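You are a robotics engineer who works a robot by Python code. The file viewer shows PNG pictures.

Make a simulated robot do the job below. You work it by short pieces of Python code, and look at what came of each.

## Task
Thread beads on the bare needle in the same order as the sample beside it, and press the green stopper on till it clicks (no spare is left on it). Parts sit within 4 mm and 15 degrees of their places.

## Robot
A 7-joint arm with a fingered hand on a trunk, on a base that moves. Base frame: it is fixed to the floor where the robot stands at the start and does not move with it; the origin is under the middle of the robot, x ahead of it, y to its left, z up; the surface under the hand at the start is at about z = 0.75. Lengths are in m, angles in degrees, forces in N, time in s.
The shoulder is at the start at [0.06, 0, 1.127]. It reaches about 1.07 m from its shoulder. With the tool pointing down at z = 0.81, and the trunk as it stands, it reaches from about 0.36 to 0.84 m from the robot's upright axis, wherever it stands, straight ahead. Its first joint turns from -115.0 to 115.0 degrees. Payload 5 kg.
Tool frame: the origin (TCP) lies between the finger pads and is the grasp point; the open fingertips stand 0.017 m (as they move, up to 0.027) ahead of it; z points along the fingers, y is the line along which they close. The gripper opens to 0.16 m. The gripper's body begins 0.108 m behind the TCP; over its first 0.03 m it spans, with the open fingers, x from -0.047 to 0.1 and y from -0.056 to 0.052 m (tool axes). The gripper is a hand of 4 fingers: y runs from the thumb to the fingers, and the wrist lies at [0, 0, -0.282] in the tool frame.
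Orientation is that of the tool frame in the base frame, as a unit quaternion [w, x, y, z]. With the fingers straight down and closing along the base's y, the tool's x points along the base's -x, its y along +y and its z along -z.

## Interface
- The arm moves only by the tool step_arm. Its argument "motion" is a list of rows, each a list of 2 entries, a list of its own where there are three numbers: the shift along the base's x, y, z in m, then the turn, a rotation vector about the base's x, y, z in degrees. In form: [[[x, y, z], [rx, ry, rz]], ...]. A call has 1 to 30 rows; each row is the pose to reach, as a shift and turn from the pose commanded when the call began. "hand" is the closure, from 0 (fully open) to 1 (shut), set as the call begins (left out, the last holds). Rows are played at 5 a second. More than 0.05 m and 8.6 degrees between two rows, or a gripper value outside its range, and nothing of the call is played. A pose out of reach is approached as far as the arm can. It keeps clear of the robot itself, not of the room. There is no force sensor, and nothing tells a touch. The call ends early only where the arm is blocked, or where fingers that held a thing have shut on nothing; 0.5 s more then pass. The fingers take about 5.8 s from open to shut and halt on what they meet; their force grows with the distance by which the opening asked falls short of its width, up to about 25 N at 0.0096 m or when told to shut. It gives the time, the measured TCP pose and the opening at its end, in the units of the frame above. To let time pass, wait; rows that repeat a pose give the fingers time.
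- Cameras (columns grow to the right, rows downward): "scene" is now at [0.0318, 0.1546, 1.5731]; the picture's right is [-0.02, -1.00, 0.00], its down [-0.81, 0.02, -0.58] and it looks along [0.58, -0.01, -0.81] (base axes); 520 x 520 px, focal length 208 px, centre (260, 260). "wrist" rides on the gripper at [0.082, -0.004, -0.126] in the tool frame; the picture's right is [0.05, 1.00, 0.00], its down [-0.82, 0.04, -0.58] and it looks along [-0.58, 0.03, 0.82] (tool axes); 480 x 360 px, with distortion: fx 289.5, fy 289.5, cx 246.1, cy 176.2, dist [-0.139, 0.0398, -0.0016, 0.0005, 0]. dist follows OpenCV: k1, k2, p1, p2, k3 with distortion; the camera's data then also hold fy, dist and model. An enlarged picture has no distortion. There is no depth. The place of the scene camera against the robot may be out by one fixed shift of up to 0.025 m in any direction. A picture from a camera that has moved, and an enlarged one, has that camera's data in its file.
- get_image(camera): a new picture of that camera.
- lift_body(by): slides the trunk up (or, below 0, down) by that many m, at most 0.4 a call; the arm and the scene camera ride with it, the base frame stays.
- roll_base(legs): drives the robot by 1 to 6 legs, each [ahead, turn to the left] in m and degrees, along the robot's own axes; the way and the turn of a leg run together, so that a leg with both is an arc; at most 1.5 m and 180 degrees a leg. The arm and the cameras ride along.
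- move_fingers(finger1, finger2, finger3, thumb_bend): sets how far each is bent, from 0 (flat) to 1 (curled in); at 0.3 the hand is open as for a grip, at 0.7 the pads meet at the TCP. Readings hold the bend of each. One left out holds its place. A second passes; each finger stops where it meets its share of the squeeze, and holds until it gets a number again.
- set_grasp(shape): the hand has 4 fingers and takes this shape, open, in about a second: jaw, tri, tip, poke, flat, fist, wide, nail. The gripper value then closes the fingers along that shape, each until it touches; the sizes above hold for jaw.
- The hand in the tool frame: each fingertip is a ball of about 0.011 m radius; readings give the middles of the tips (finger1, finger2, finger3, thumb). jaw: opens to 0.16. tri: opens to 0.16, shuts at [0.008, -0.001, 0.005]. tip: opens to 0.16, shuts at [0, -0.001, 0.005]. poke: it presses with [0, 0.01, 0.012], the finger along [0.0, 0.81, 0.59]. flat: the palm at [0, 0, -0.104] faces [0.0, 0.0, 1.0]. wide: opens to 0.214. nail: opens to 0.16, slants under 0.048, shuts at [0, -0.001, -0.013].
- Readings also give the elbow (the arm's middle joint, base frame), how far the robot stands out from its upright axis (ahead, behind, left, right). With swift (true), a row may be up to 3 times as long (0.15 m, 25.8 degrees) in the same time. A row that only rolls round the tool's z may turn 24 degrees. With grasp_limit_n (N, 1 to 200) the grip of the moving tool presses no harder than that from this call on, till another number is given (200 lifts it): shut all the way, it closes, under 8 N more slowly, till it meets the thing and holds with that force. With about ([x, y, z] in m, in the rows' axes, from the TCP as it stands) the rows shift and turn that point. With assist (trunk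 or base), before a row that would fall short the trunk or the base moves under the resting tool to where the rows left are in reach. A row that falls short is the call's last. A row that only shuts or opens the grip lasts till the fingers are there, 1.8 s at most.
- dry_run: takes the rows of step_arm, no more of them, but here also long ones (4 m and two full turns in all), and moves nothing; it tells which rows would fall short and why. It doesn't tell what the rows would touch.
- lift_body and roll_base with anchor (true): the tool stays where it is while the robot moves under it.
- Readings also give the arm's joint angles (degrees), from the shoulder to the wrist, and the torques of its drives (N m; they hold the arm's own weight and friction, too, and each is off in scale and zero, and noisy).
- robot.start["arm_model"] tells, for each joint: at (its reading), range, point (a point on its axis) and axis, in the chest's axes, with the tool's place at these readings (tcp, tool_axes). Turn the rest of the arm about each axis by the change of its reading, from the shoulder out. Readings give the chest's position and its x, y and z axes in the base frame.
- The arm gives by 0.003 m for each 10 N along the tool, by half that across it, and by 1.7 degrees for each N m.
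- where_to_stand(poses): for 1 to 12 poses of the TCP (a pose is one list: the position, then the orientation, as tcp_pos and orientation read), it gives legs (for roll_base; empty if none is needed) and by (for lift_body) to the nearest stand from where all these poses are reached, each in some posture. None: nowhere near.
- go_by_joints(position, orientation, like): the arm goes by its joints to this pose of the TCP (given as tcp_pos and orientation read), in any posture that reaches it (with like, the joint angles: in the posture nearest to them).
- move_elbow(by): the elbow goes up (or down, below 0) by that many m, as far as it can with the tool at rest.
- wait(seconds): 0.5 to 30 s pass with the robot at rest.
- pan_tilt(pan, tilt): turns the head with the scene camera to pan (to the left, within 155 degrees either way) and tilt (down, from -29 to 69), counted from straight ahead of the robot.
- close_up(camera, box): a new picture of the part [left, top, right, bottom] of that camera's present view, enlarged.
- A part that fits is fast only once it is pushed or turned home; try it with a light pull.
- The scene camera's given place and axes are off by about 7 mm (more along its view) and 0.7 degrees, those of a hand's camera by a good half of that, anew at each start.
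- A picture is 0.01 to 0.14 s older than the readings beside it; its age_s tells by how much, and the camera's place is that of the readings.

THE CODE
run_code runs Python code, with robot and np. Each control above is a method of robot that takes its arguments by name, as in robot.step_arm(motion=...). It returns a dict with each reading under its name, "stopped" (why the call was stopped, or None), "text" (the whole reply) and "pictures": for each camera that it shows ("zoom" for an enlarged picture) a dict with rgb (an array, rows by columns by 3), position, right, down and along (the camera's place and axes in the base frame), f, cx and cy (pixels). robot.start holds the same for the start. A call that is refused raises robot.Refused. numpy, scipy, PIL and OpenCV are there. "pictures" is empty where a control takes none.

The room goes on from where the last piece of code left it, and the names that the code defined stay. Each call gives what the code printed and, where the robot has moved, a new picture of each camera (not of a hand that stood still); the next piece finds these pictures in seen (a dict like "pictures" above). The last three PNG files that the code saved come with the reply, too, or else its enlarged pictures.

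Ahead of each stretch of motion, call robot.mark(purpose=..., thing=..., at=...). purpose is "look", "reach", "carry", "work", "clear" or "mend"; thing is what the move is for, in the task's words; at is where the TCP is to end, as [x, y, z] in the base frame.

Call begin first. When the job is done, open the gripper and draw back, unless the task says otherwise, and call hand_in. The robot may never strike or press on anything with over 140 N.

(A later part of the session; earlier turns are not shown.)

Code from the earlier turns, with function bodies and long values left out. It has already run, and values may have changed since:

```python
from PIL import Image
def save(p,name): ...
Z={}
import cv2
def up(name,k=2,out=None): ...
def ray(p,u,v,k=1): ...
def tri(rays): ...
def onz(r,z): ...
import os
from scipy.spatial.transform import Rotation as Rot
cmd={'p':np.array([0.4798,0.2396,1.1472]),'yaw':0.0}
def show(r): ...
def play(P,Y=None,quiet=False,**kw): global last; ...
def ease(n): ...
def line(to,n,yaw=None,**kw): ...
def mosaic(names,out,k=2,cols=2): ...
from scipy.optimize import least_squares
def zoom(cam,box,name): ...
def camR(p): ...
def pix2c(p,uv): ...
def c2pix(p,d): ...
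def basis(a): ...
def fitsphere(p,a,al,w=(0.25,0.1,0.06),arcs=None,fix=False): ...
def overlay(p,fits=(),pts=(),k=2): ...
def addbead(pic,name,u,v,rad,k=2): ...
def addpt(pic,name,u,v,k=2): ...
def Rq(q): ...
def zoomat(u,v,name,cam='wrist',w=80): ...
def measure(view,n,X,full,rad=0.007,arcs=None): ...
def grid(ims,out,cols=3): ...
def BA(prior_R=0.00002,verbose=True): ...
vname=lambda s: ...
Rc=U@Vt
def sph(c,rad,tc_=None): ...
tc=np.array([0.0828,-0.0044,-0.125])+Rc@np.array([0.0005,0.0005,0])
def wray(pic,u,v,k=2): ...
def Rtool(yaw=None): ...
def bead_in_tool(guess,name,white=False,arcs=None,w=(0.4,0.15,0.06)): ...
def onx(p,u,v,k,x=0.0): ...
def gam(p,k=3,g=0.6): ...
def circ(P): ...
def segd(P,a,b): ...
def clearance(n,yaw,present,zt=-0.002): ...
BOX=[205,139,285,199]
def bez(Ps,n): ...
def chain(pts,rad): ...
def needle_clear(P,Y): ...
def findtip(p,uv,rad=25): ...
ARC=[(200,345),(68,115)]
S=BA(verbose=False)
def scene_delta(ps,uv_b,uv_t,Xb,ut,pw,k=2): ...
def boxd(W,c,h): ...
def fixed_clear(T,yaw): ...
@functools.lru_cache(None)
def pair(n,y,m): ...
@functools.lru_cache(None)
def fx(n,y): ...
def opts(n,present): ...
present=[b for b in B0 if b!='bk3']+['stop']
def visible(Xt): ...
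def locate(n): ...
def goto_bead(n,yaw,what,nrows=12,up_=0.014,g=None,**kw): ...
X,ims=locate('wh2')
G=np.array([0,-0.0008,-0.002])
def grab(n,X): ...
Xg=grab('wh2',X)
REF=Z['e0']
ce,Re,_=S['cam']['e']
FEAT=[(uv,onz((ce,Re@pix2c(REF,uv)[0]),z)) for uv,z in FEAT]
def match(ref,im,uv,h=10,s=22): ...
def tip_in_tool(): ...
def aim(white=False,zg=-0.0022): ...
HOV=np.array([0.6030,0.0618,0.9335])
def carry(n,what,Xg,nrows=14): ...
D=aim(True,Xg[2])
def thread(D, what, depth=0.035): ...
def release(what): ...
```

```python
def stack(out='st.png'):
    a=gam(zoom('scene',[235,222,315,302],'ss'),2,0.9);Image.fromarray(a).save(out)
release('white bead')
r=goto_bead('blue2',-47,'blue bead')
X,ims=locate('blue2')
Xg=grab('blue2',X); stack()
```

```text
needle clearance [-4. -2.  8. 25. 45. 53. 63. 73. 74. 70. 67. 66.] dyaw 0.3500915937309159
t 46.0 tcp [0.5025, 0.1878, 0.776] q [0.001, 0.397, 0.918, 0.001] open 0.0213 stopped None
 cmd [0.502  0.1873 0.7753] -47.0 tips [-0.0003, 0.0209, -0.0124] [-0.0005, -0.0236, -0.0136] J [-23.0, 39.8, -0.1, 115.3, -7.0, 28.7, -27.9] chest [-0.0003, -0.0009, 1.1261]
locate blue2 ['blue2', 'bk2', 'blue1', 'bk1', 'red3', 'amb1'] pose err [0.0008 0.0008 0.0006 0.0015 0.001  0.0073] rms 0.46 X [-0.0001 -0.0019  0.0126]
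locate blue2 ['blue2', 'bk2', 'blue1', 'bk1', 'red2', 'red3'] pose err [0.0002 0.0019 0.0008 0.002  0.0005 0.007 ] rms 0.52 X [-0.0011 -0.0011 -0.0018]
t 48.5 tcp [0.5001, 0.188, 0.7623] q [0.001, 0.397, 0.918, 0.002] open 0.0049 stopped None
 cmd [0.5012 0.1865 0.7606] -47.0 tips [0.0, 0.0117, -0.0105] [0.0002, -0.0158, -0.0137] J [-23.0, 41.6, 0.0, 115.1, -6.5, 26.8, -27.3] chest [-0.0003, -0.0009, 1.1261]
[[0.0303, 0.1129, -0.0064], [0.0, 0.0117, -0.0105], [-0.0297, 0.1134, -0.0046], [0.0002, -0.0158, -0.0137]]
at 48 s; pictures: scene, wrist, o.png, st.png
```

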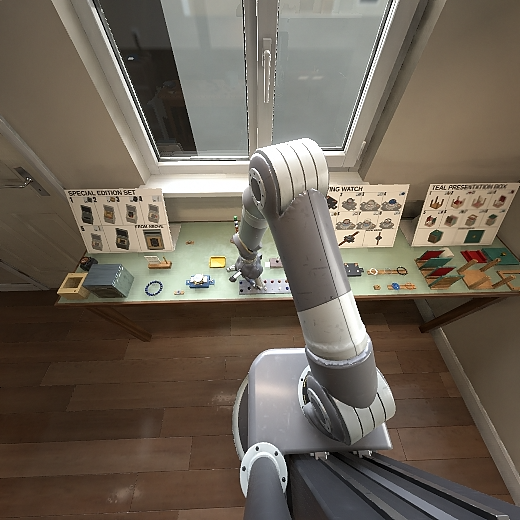

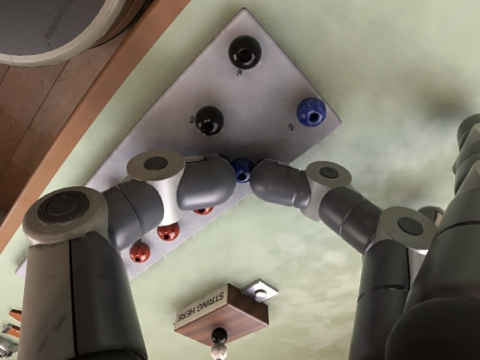

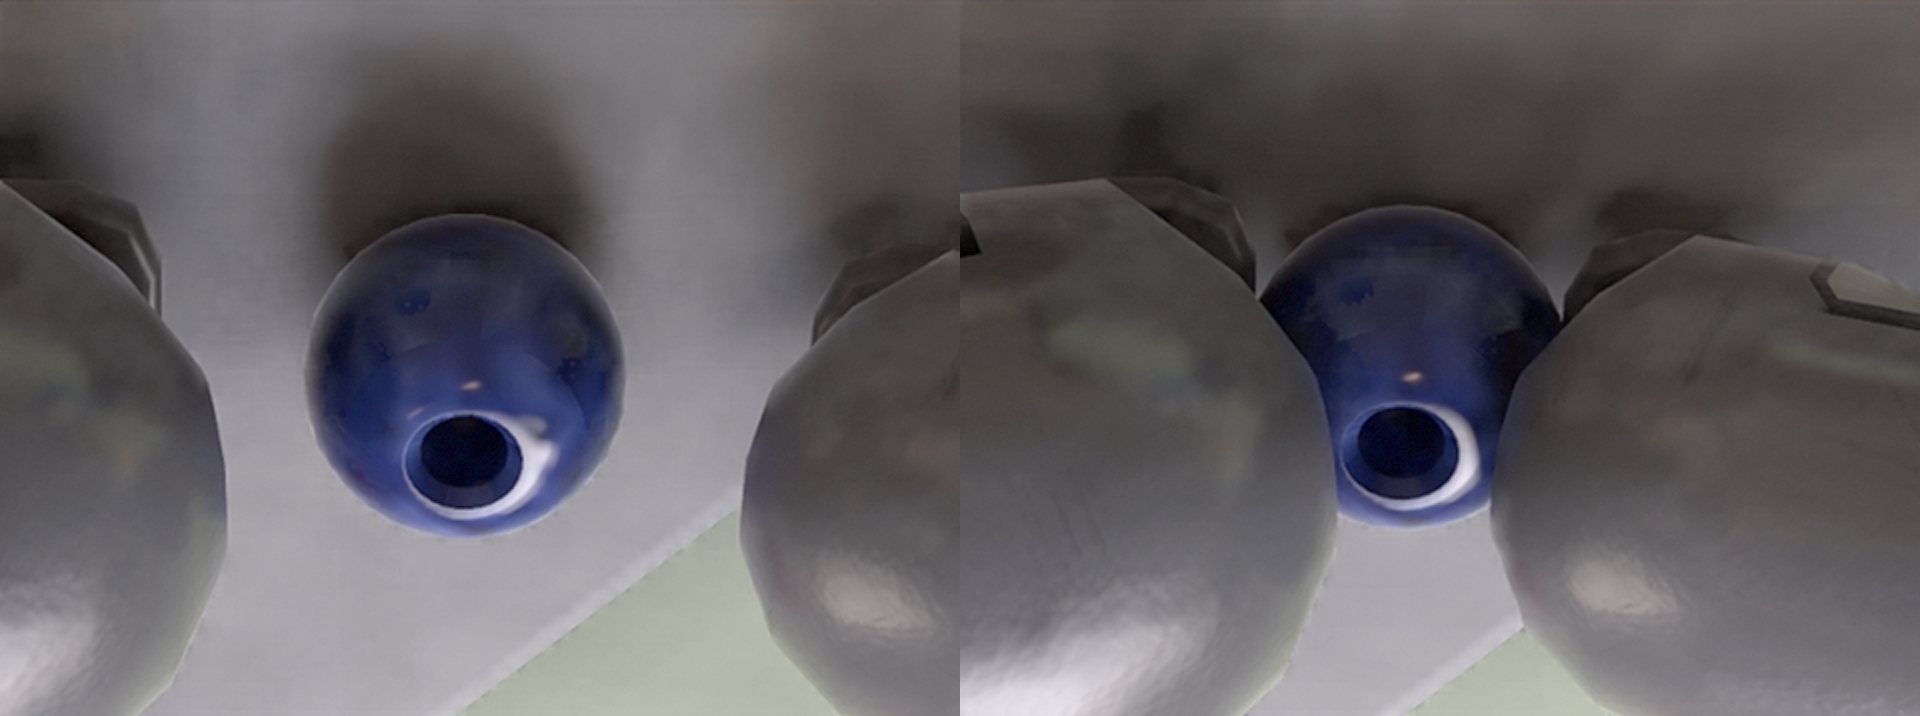

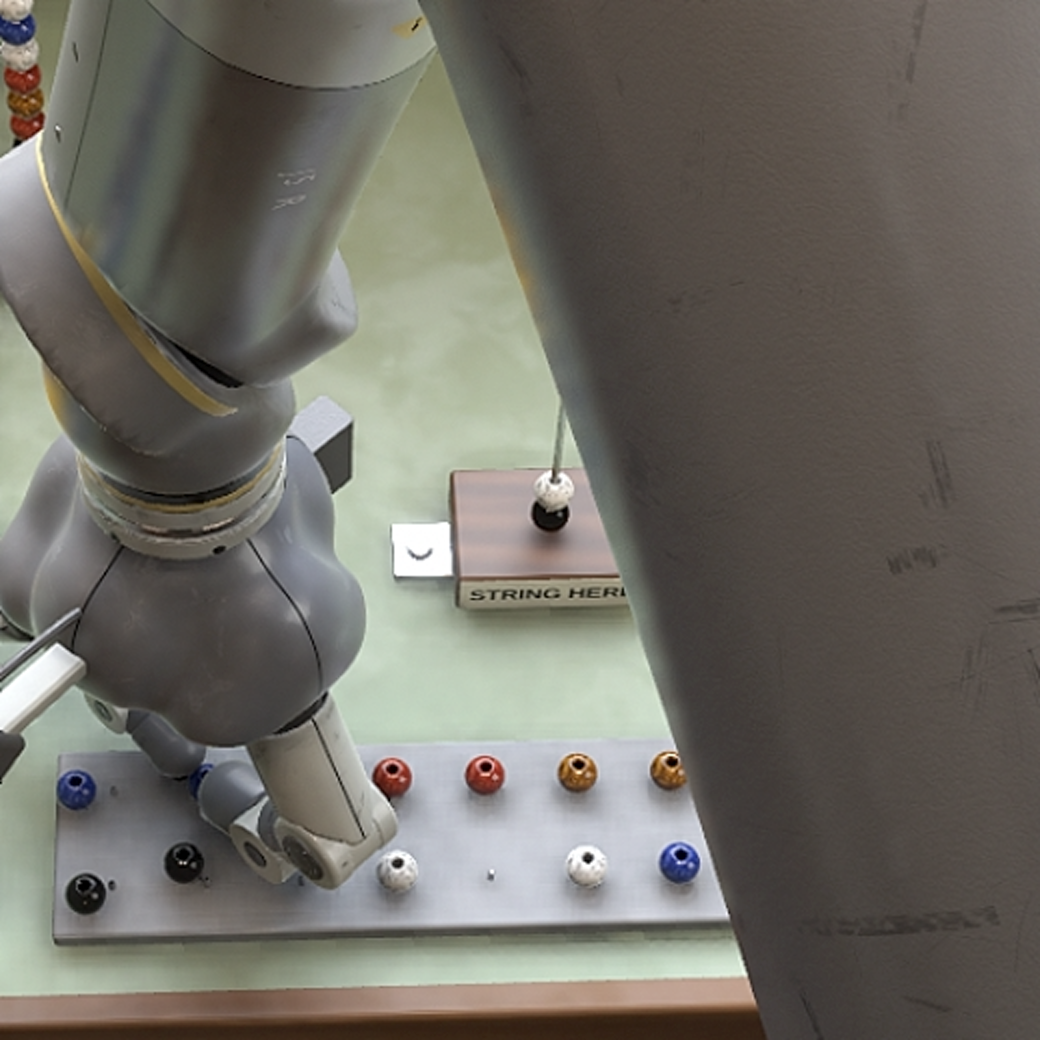

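```python
HOV=np.array([0.6032,0.0621,0.9345])
r=carry('blue2','blue bead',np.array([-0.0005,0,0]));D=aim(False,Xg[2])
```

```text
needle clearance [ 63.  64.  68.  76.  89. 100. 109.  97.  77.  57.  40.  27.  19.  16.] 0.2719759579263723
t 51.8 tcp [0.6036, 0.0621, 0.934] q [0.002, 0.384, 0.923, -0.001] open 0.0046 stopped None
 cmd [0.603  0.0623 0.9345] -45.0 tips [0.0, 0.0117, -0.0105] [0.0002, -0.0158, -0.0137] J [-9.3, 29.3, -3.3, 101.8, -13.3, 57.0, -54.8] chest [-0.0001, 0.0004, 1.1273]
feat 8 rms 0.4 rot [-0.003   0.0014 -0.0034] tip in tool [-0.0017 -0.0016  0.016 ]
tmp inl 0.95 bead in tool [-0.0006 -0.002  -0.0019] cam [0.5425 0.1175 1.0595]
bead [-0.0005 -0.002  -0.002 ] delta [ 0.0012 -0.0007 -0.018 ]
at 52 s; pictures: scene, wrist, o.png
```

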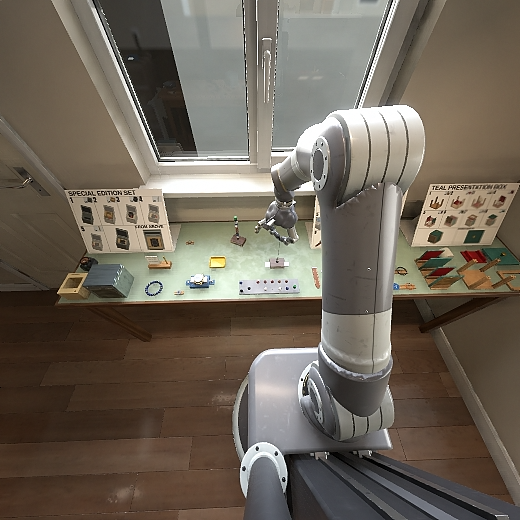

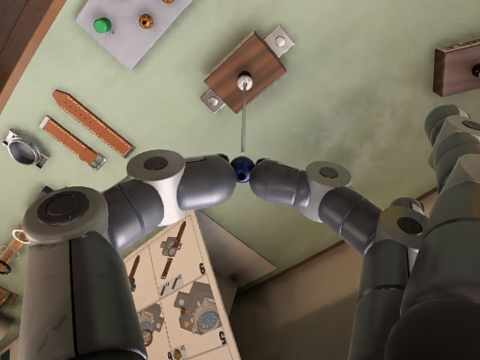

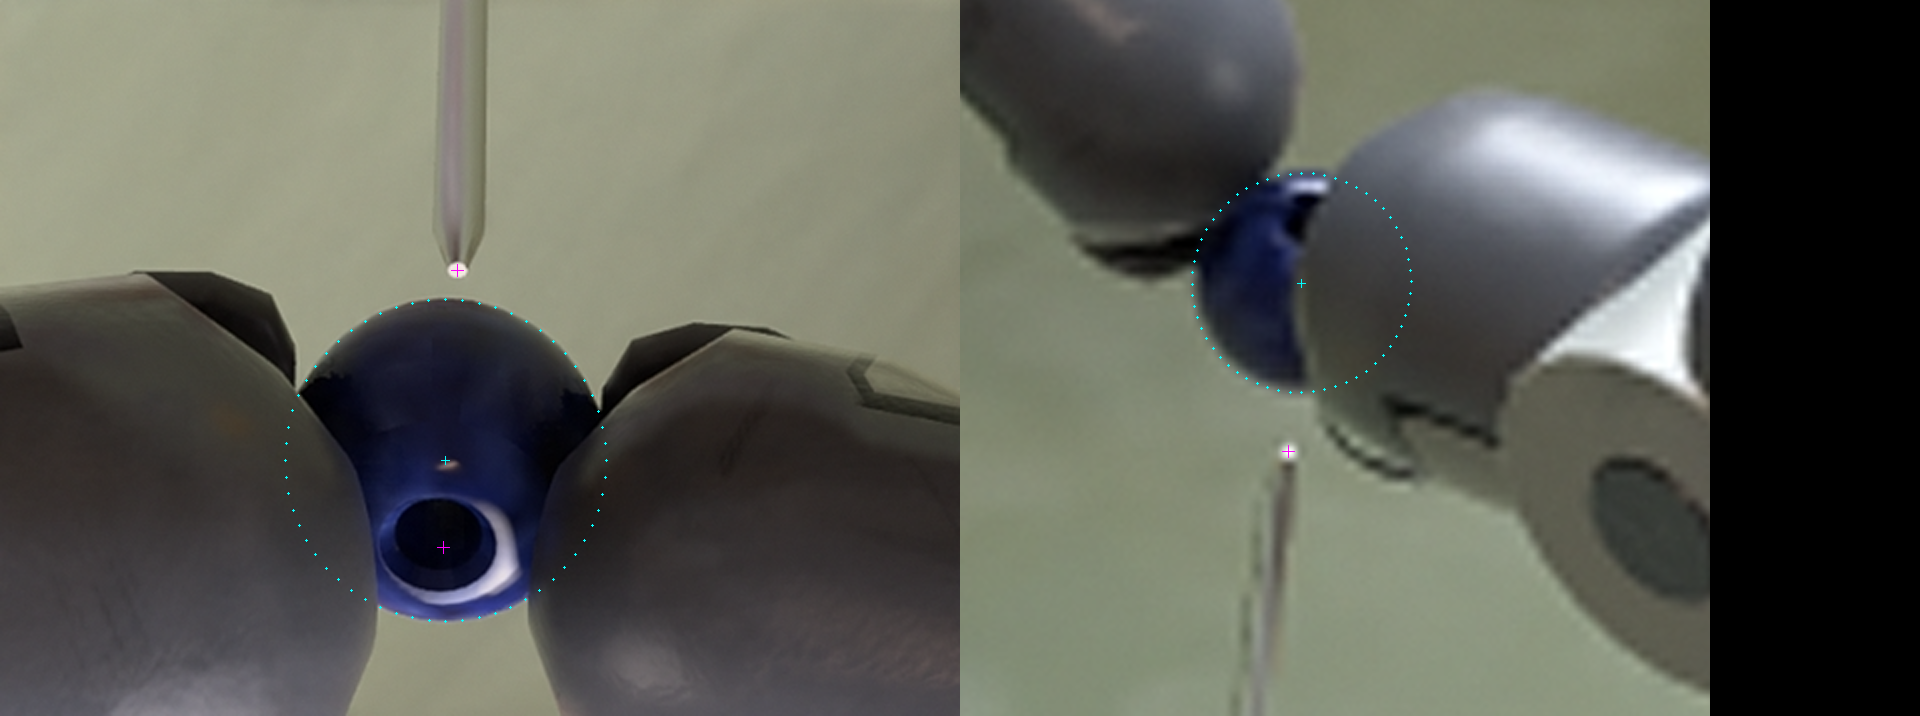

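```python
BIAS=np.array([-0.0002,-0.0002,0])
thread(D+BIAS,'blue bead',0.035)
```

```text
t 53.7 tcp [0.6046, 0.0613, 0.8832] q [0.002, 0.384, 0.923, -0.001] open 0.0046 stopped None
 cmd [0.604  0.0614 0.8815] -45.0 tips [0.0, 0.0117, -0.0105] [0.0002, -0.0158, -0.0137] J [-8.8, 34.2, -2.8, 102.9, -11.2, 50.0, -52.9] chest [-0.0002, 0.0006, 1.1273]
[2.89, -24.76, -2.08, -8.52, -0.15, -0.12, 0.4]
at 54 s; pictures: scene, wrist, o.png
```

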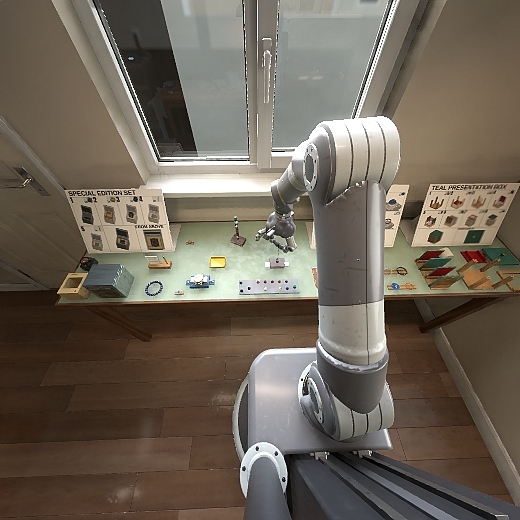

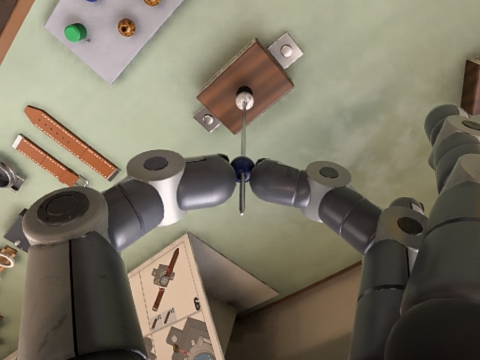

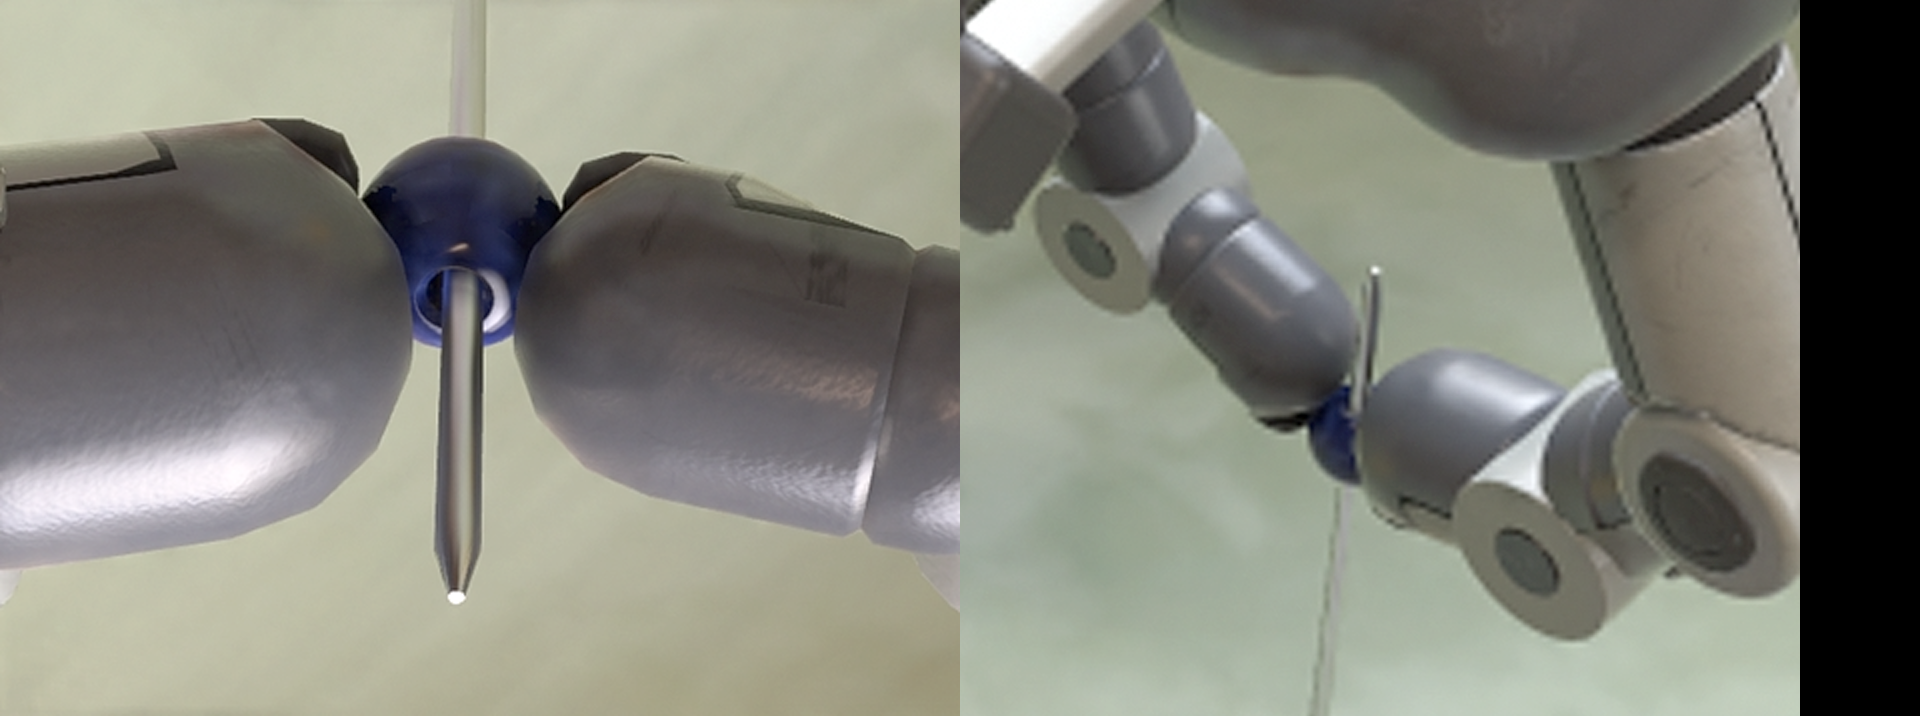

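```python
BIAS=np.zeros(3)
def vr(view,pic,u,v,k=1):
    c,R,_=S['cam'][view];return c,R@pix2c(Z[pic],[u/k,v/k])[0]
for nm,obs in [('bk2',[('b','b_bk2',617-480,193),('d','d_bk2',602-480,238),('a','a1',337/2,405/2)]),('bk1',[('b','b_bk1',177,286),('d','d_bk1',208,290),('a','a1',524/2,231/2)]),('blue1',[('b','b_blue1',119,622-358),('d','d_blue1',1082-960,328),('a','a1',694/2,452/2)])]:
    x,e=tri([vr(*o) for o in obs]);print(nm,x,np.round(e,4),x-S[nm])
release('blue bead')
r=goto_bead('bk2',-97,'black bead',nrows=13)
X,ims=locate('bk2');grid(ims,'p1.png',4)
```

```text
bk2 [0.4629 0.1859 0.7623] [0.0001 0.0001 0.0003] [-0.0055 -0.0072 -0.0012]
bk1 [0.4632 0.2175 0.7616] [0.0001 0.0001 0.0001] [ 0.0055 -0.0086 -0.0019]
blue1 [0.4991 0.2176 0.762 ] [0.0001 0.0001 0.0001] [ 0.0016 -0.0125 -0.0015]
needle clearance [-4. -2.  7. 24. 47. 57. 68. 79. 87. 84. 79. 77. 77.] dyaw 8.157457355299613
t 58.2 tcp [0.4718, 0.1935, 0.7762] q [0.002, 0.749, 0.663, -0.001] open 0.0204 stopped None
 cmd [0.4714 0.1944 0.7753] -97.0 tips [-0.0002, 0.0212, -0.0112] [0.0004, -0.023, -0.0141] J [-34.6, 38.9, -10.6, 119.6, 10.0, 26.7, 11.1] chest [-0.0002, 0.0004, 1.1273]
locate bk2 ['bk1', 'blue1', 'wh1', 'red2', 'red3', 'wh3', 'amb1'] pose err [ 0.0011 -0.0003 -0.0001 -0.005   0.0007  0.0026] rms 0.52 X [ 0.0002 -0.002   0.0119]
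at 58 s; pictures: scene, wrist, p1.png
```

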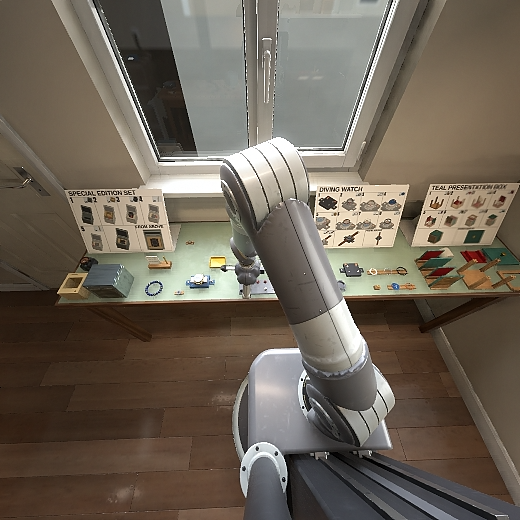

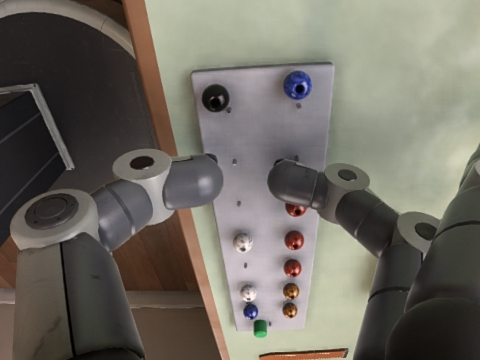

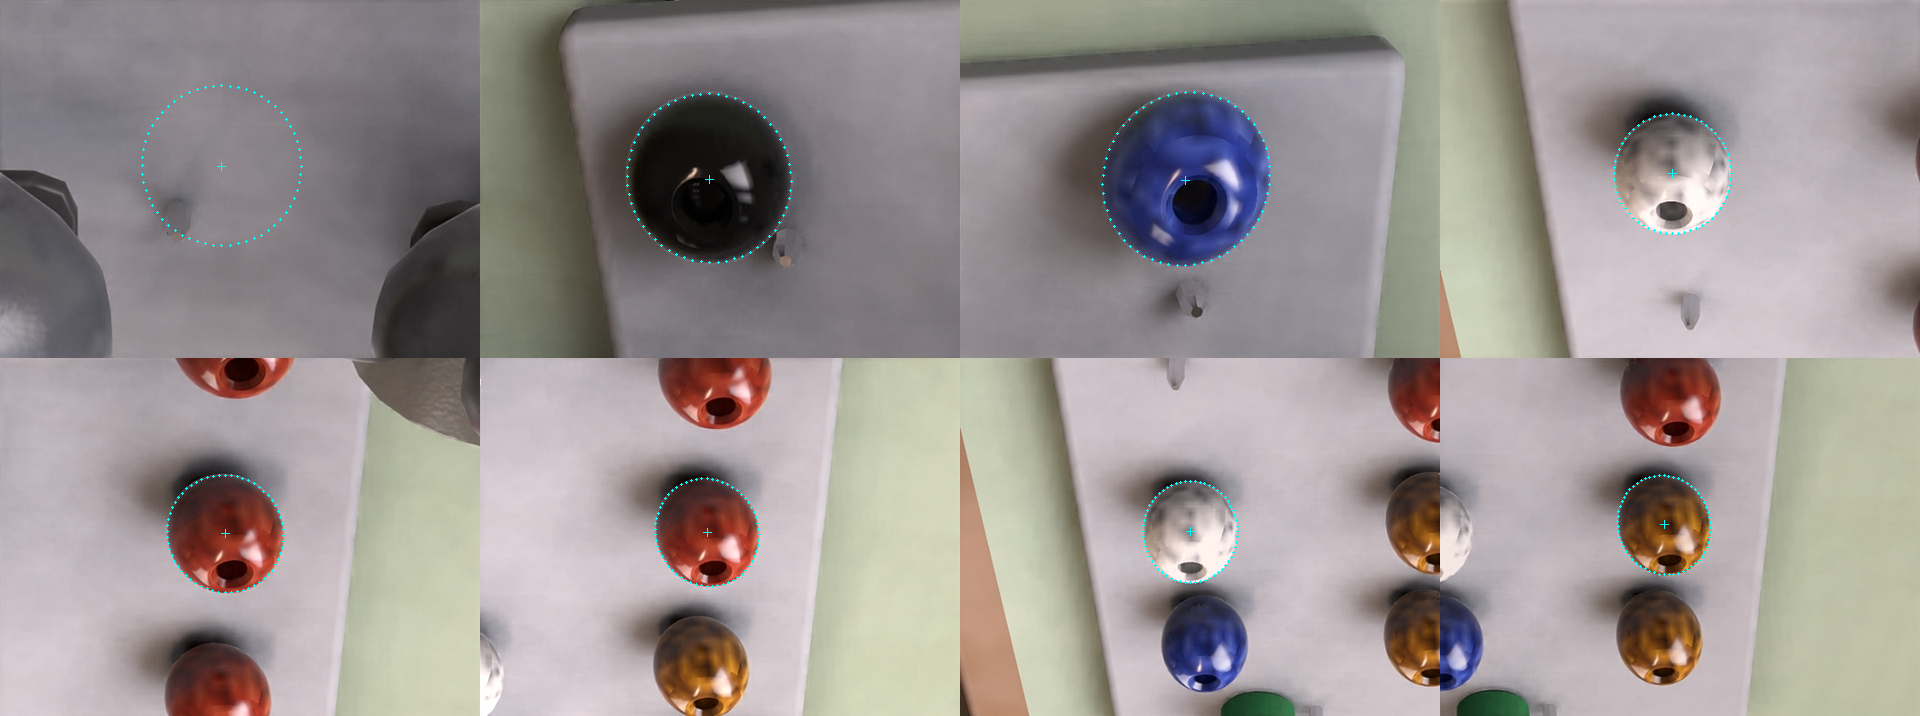

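```python
print(sorted(os.listdir('pics'))[-60:])
Image.fromarray(gam(seen['wrist'],3,0.6)).save('p1.png')
Image.fromarray(gam(zoom('scene',[170,230,280,340],'tmp'),3,0.8)).save('p2.png')
Image.fromarray(gam(zoom('scene',[100,280,340,520],'tmp'),3,0.6)).save('p3.png')
```

```text
['172_zoom.json', '172_zoom.png', '173_zoom.json', '173_zoom.png', '174_zoom.json', '174_zoom.png', '175_zoom.json', '175_zoom.png', '176_zoom.json', '176_zoom.png', '177_zoom.json', '177_zoom.png', '179_zoom.json', '179_zoom.png', '180_zoom.json', '180_zoom.png', '181_scene.json', '181_scene.png', '181_wrist.json', '181_wrist.png', '183_zoom.json', '183_zoom.png', '184_zoom.json', '184_zoom.png', '185_zoom.json', '185_zoom.png', '186_zoom.json', '186_zoom.png', '187_scene.json', '187_scene.png', '187_wrist.json', '187_wrist.png', '189_zoom.json', '189_zoom.png', '190_zoom.json', '190_zoom.png', '191_scene.json', '191_scene.png', '191_wrist.json', '191_wrist.png', '194_zoom.json', '194_zoom.png', '195_zoom.json', '195_zoom.png', '196_zoom.json', '196_zoom.png', '197_zoom.json', '197_zoom.png', '198_zoom.json', '198_zoom.png', '199_zoom.json', '199_zoom.png', '200_zoom.json', '200_zoom.png', '201_zoom.json', '201_zoom.png', '202_scene.json', '202_scene.png', '202_wrist.json', '202_wrist.png']
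at 58 s; pictures: p1.png, p2.png, p3.png
```

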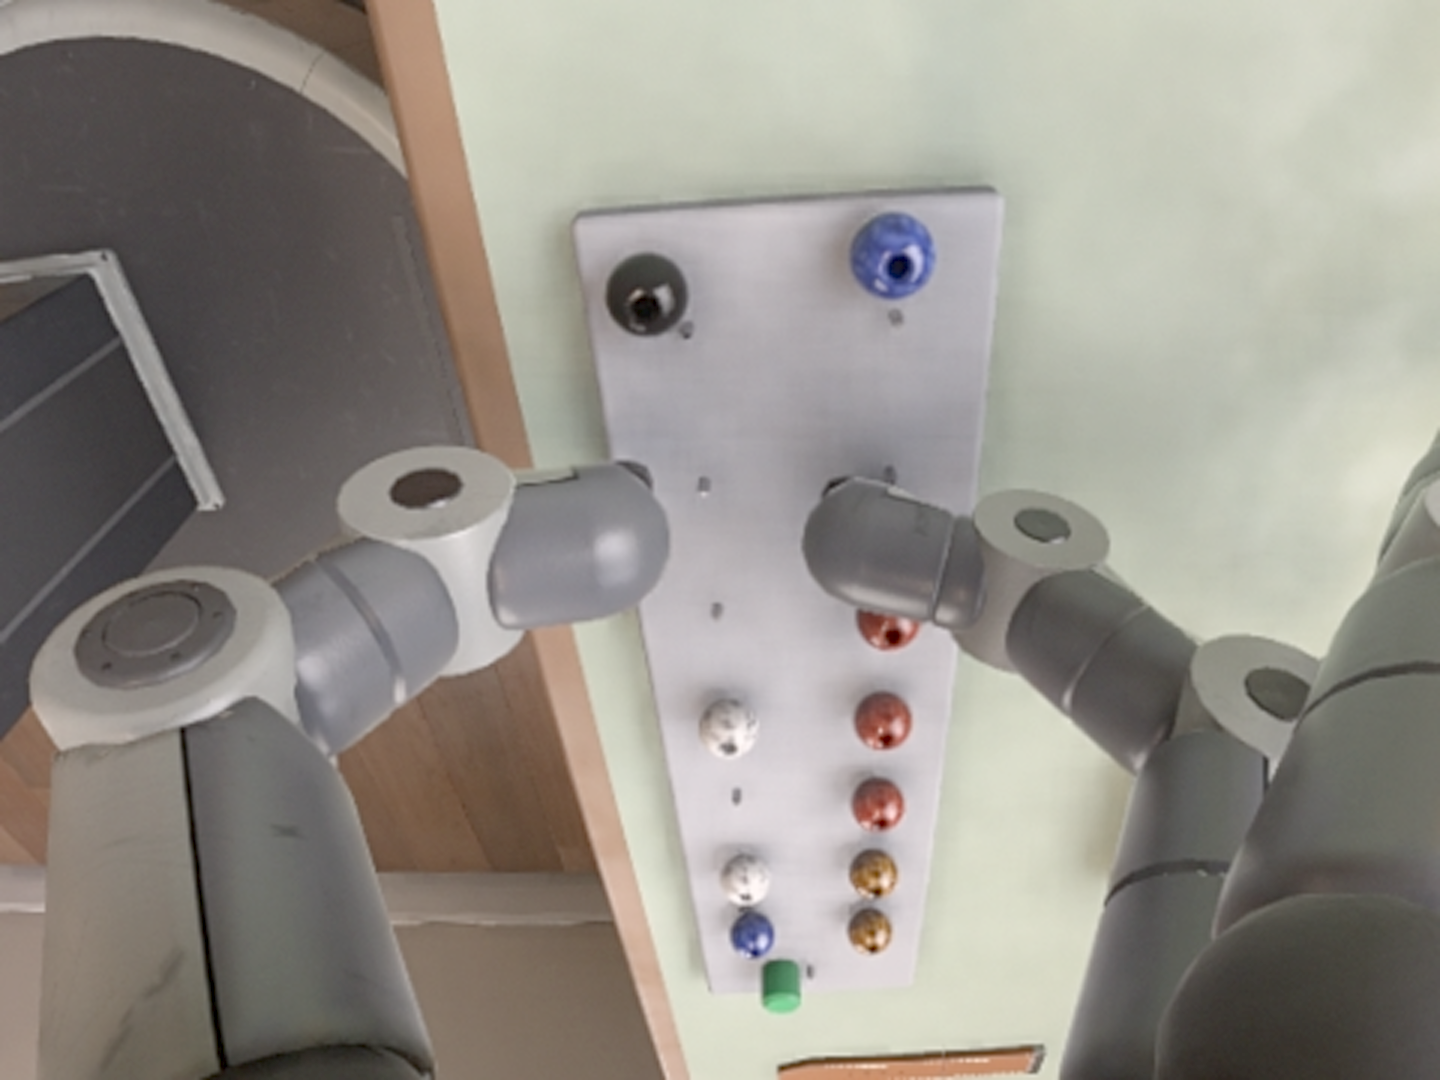

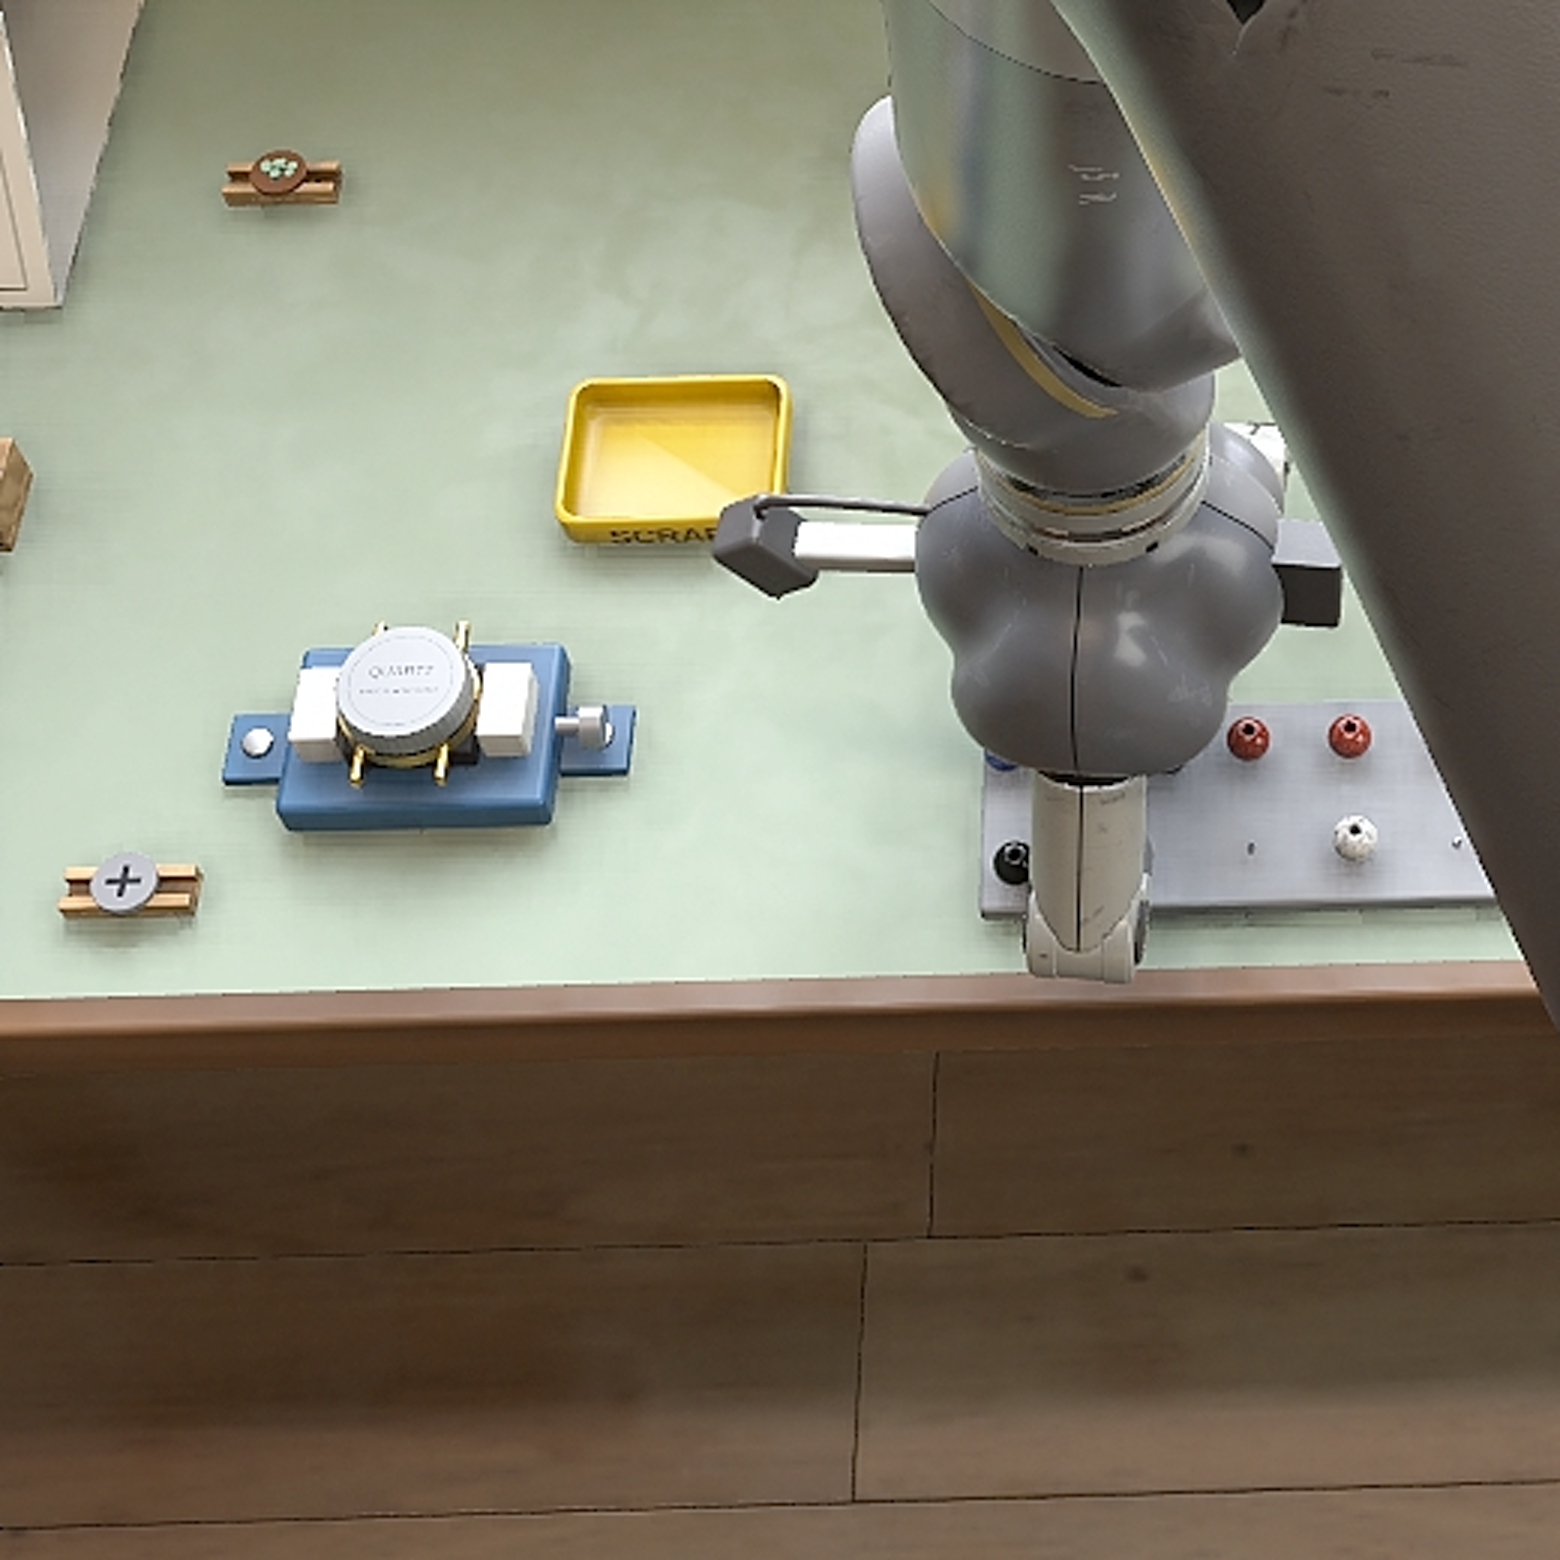

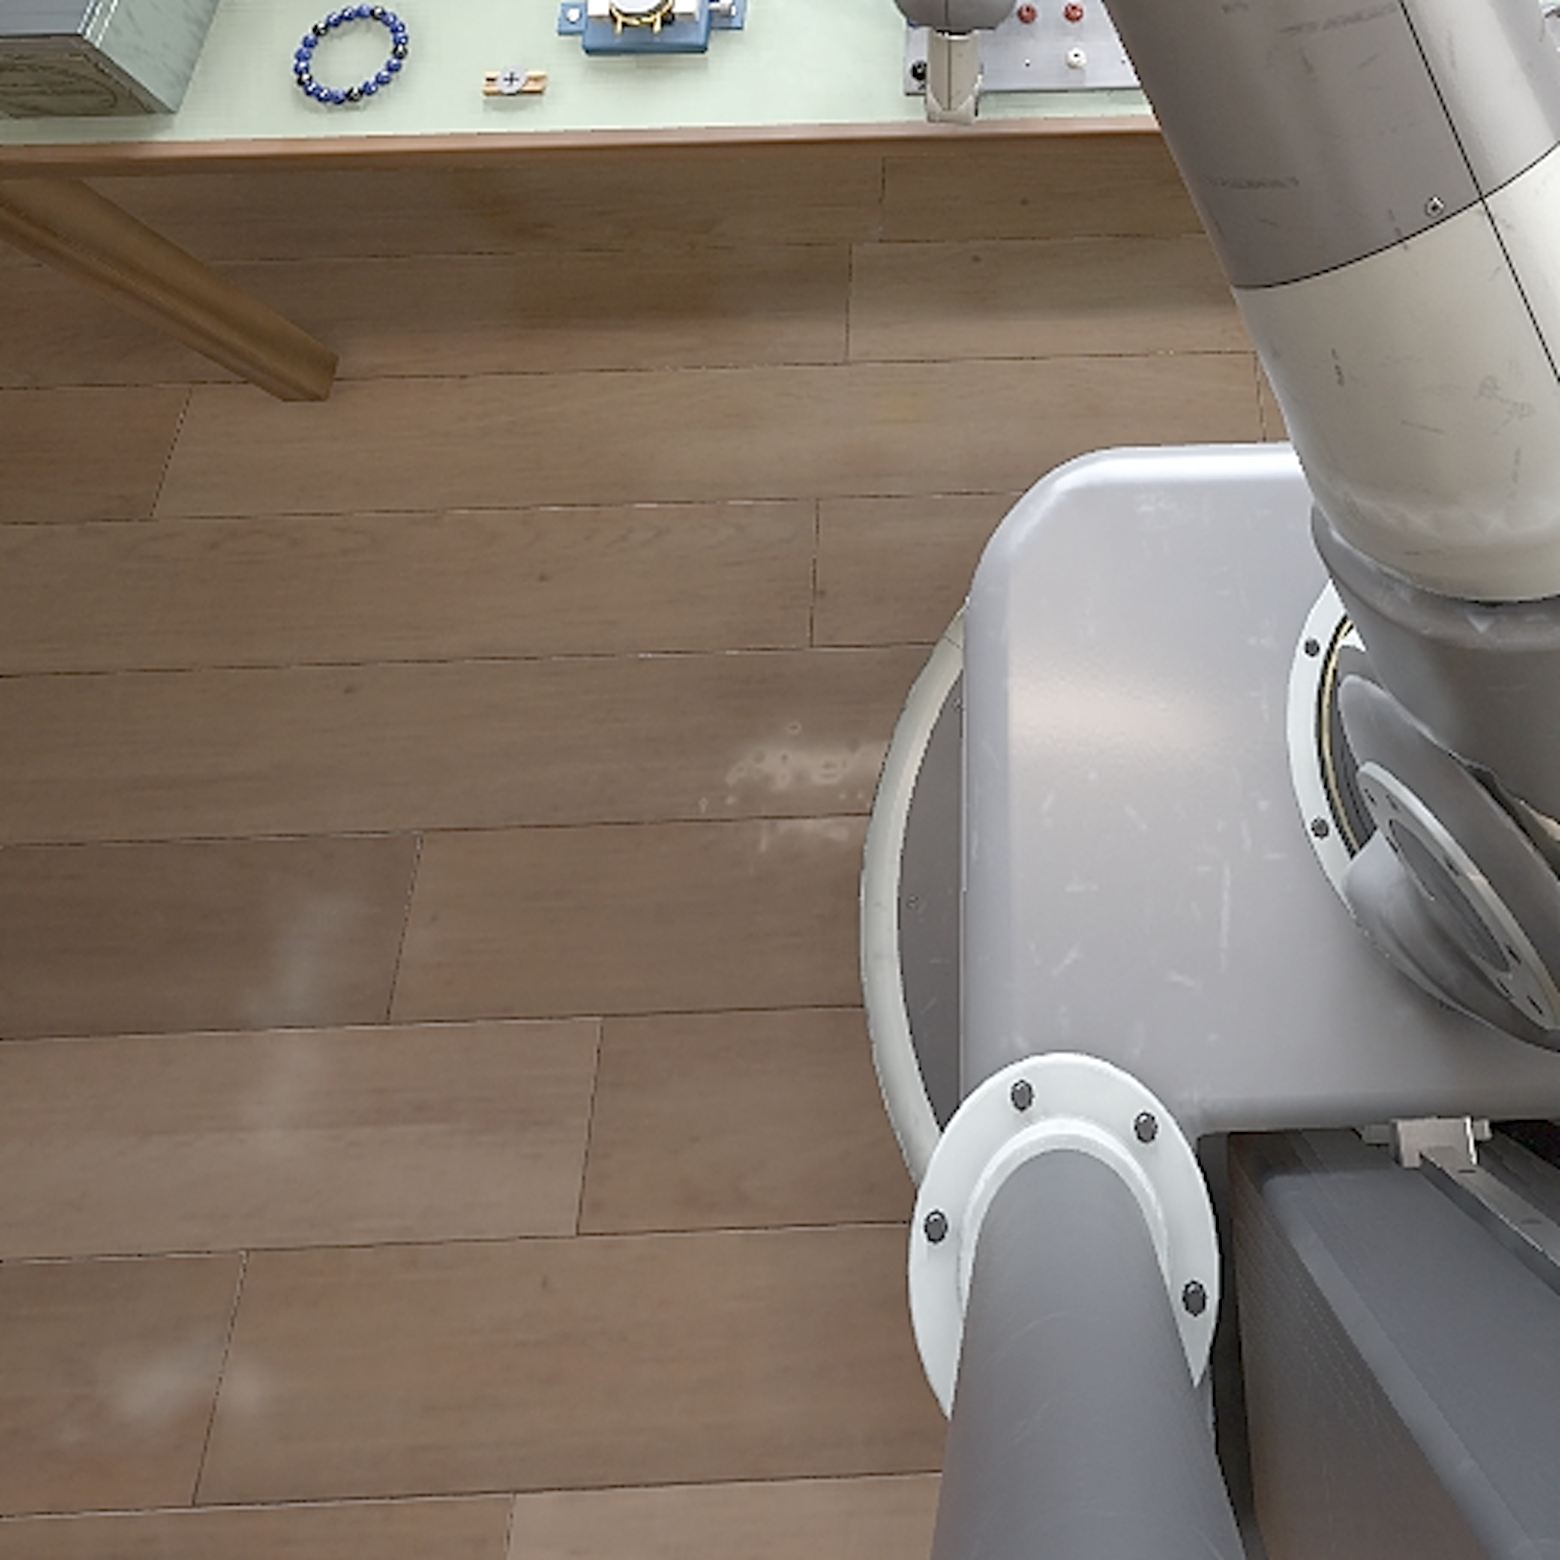

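```python
fs=sorted(f for f in os.listdir('pics') if f.endswith('scene.png'));print(fs)
ims=[]
for f in fs[-8:]:
    im=np.array(Image.open('pics/'+f).convert('RGB'))[235:305,215:335];im=cv2.resize(im,None,fx=7,fy=7,interpolation=cv2.INTER_CUBIC);cv2.putText(im,f,(5,25),0,0.9,(255,0,0),2);ims.append(im)
grid(ims,'p1.png',2)
```

```text
['000_scene.png', '001_scene.png', '013_scene.png', '016_scene.png', '026_scene.png', '028_scene.png', '043_scene.png', '055_scene.png', '058_scene.png', '063_scene.png', '068_scene.png', '074_scene.png', '080_scene.png', '095_scene.png', '099_scene.png', '102_scene.png', '107_scene.png', '117_scene.png', '122_scene.png', '129_scene.png', '139_scene.png', '151_scene.png', '157_scene.png', '161_scene.png', '181_scene.png', '187_scene.png', '191_scene.png', '202_scene.png']
at 58 s; pictures: p1.png
```

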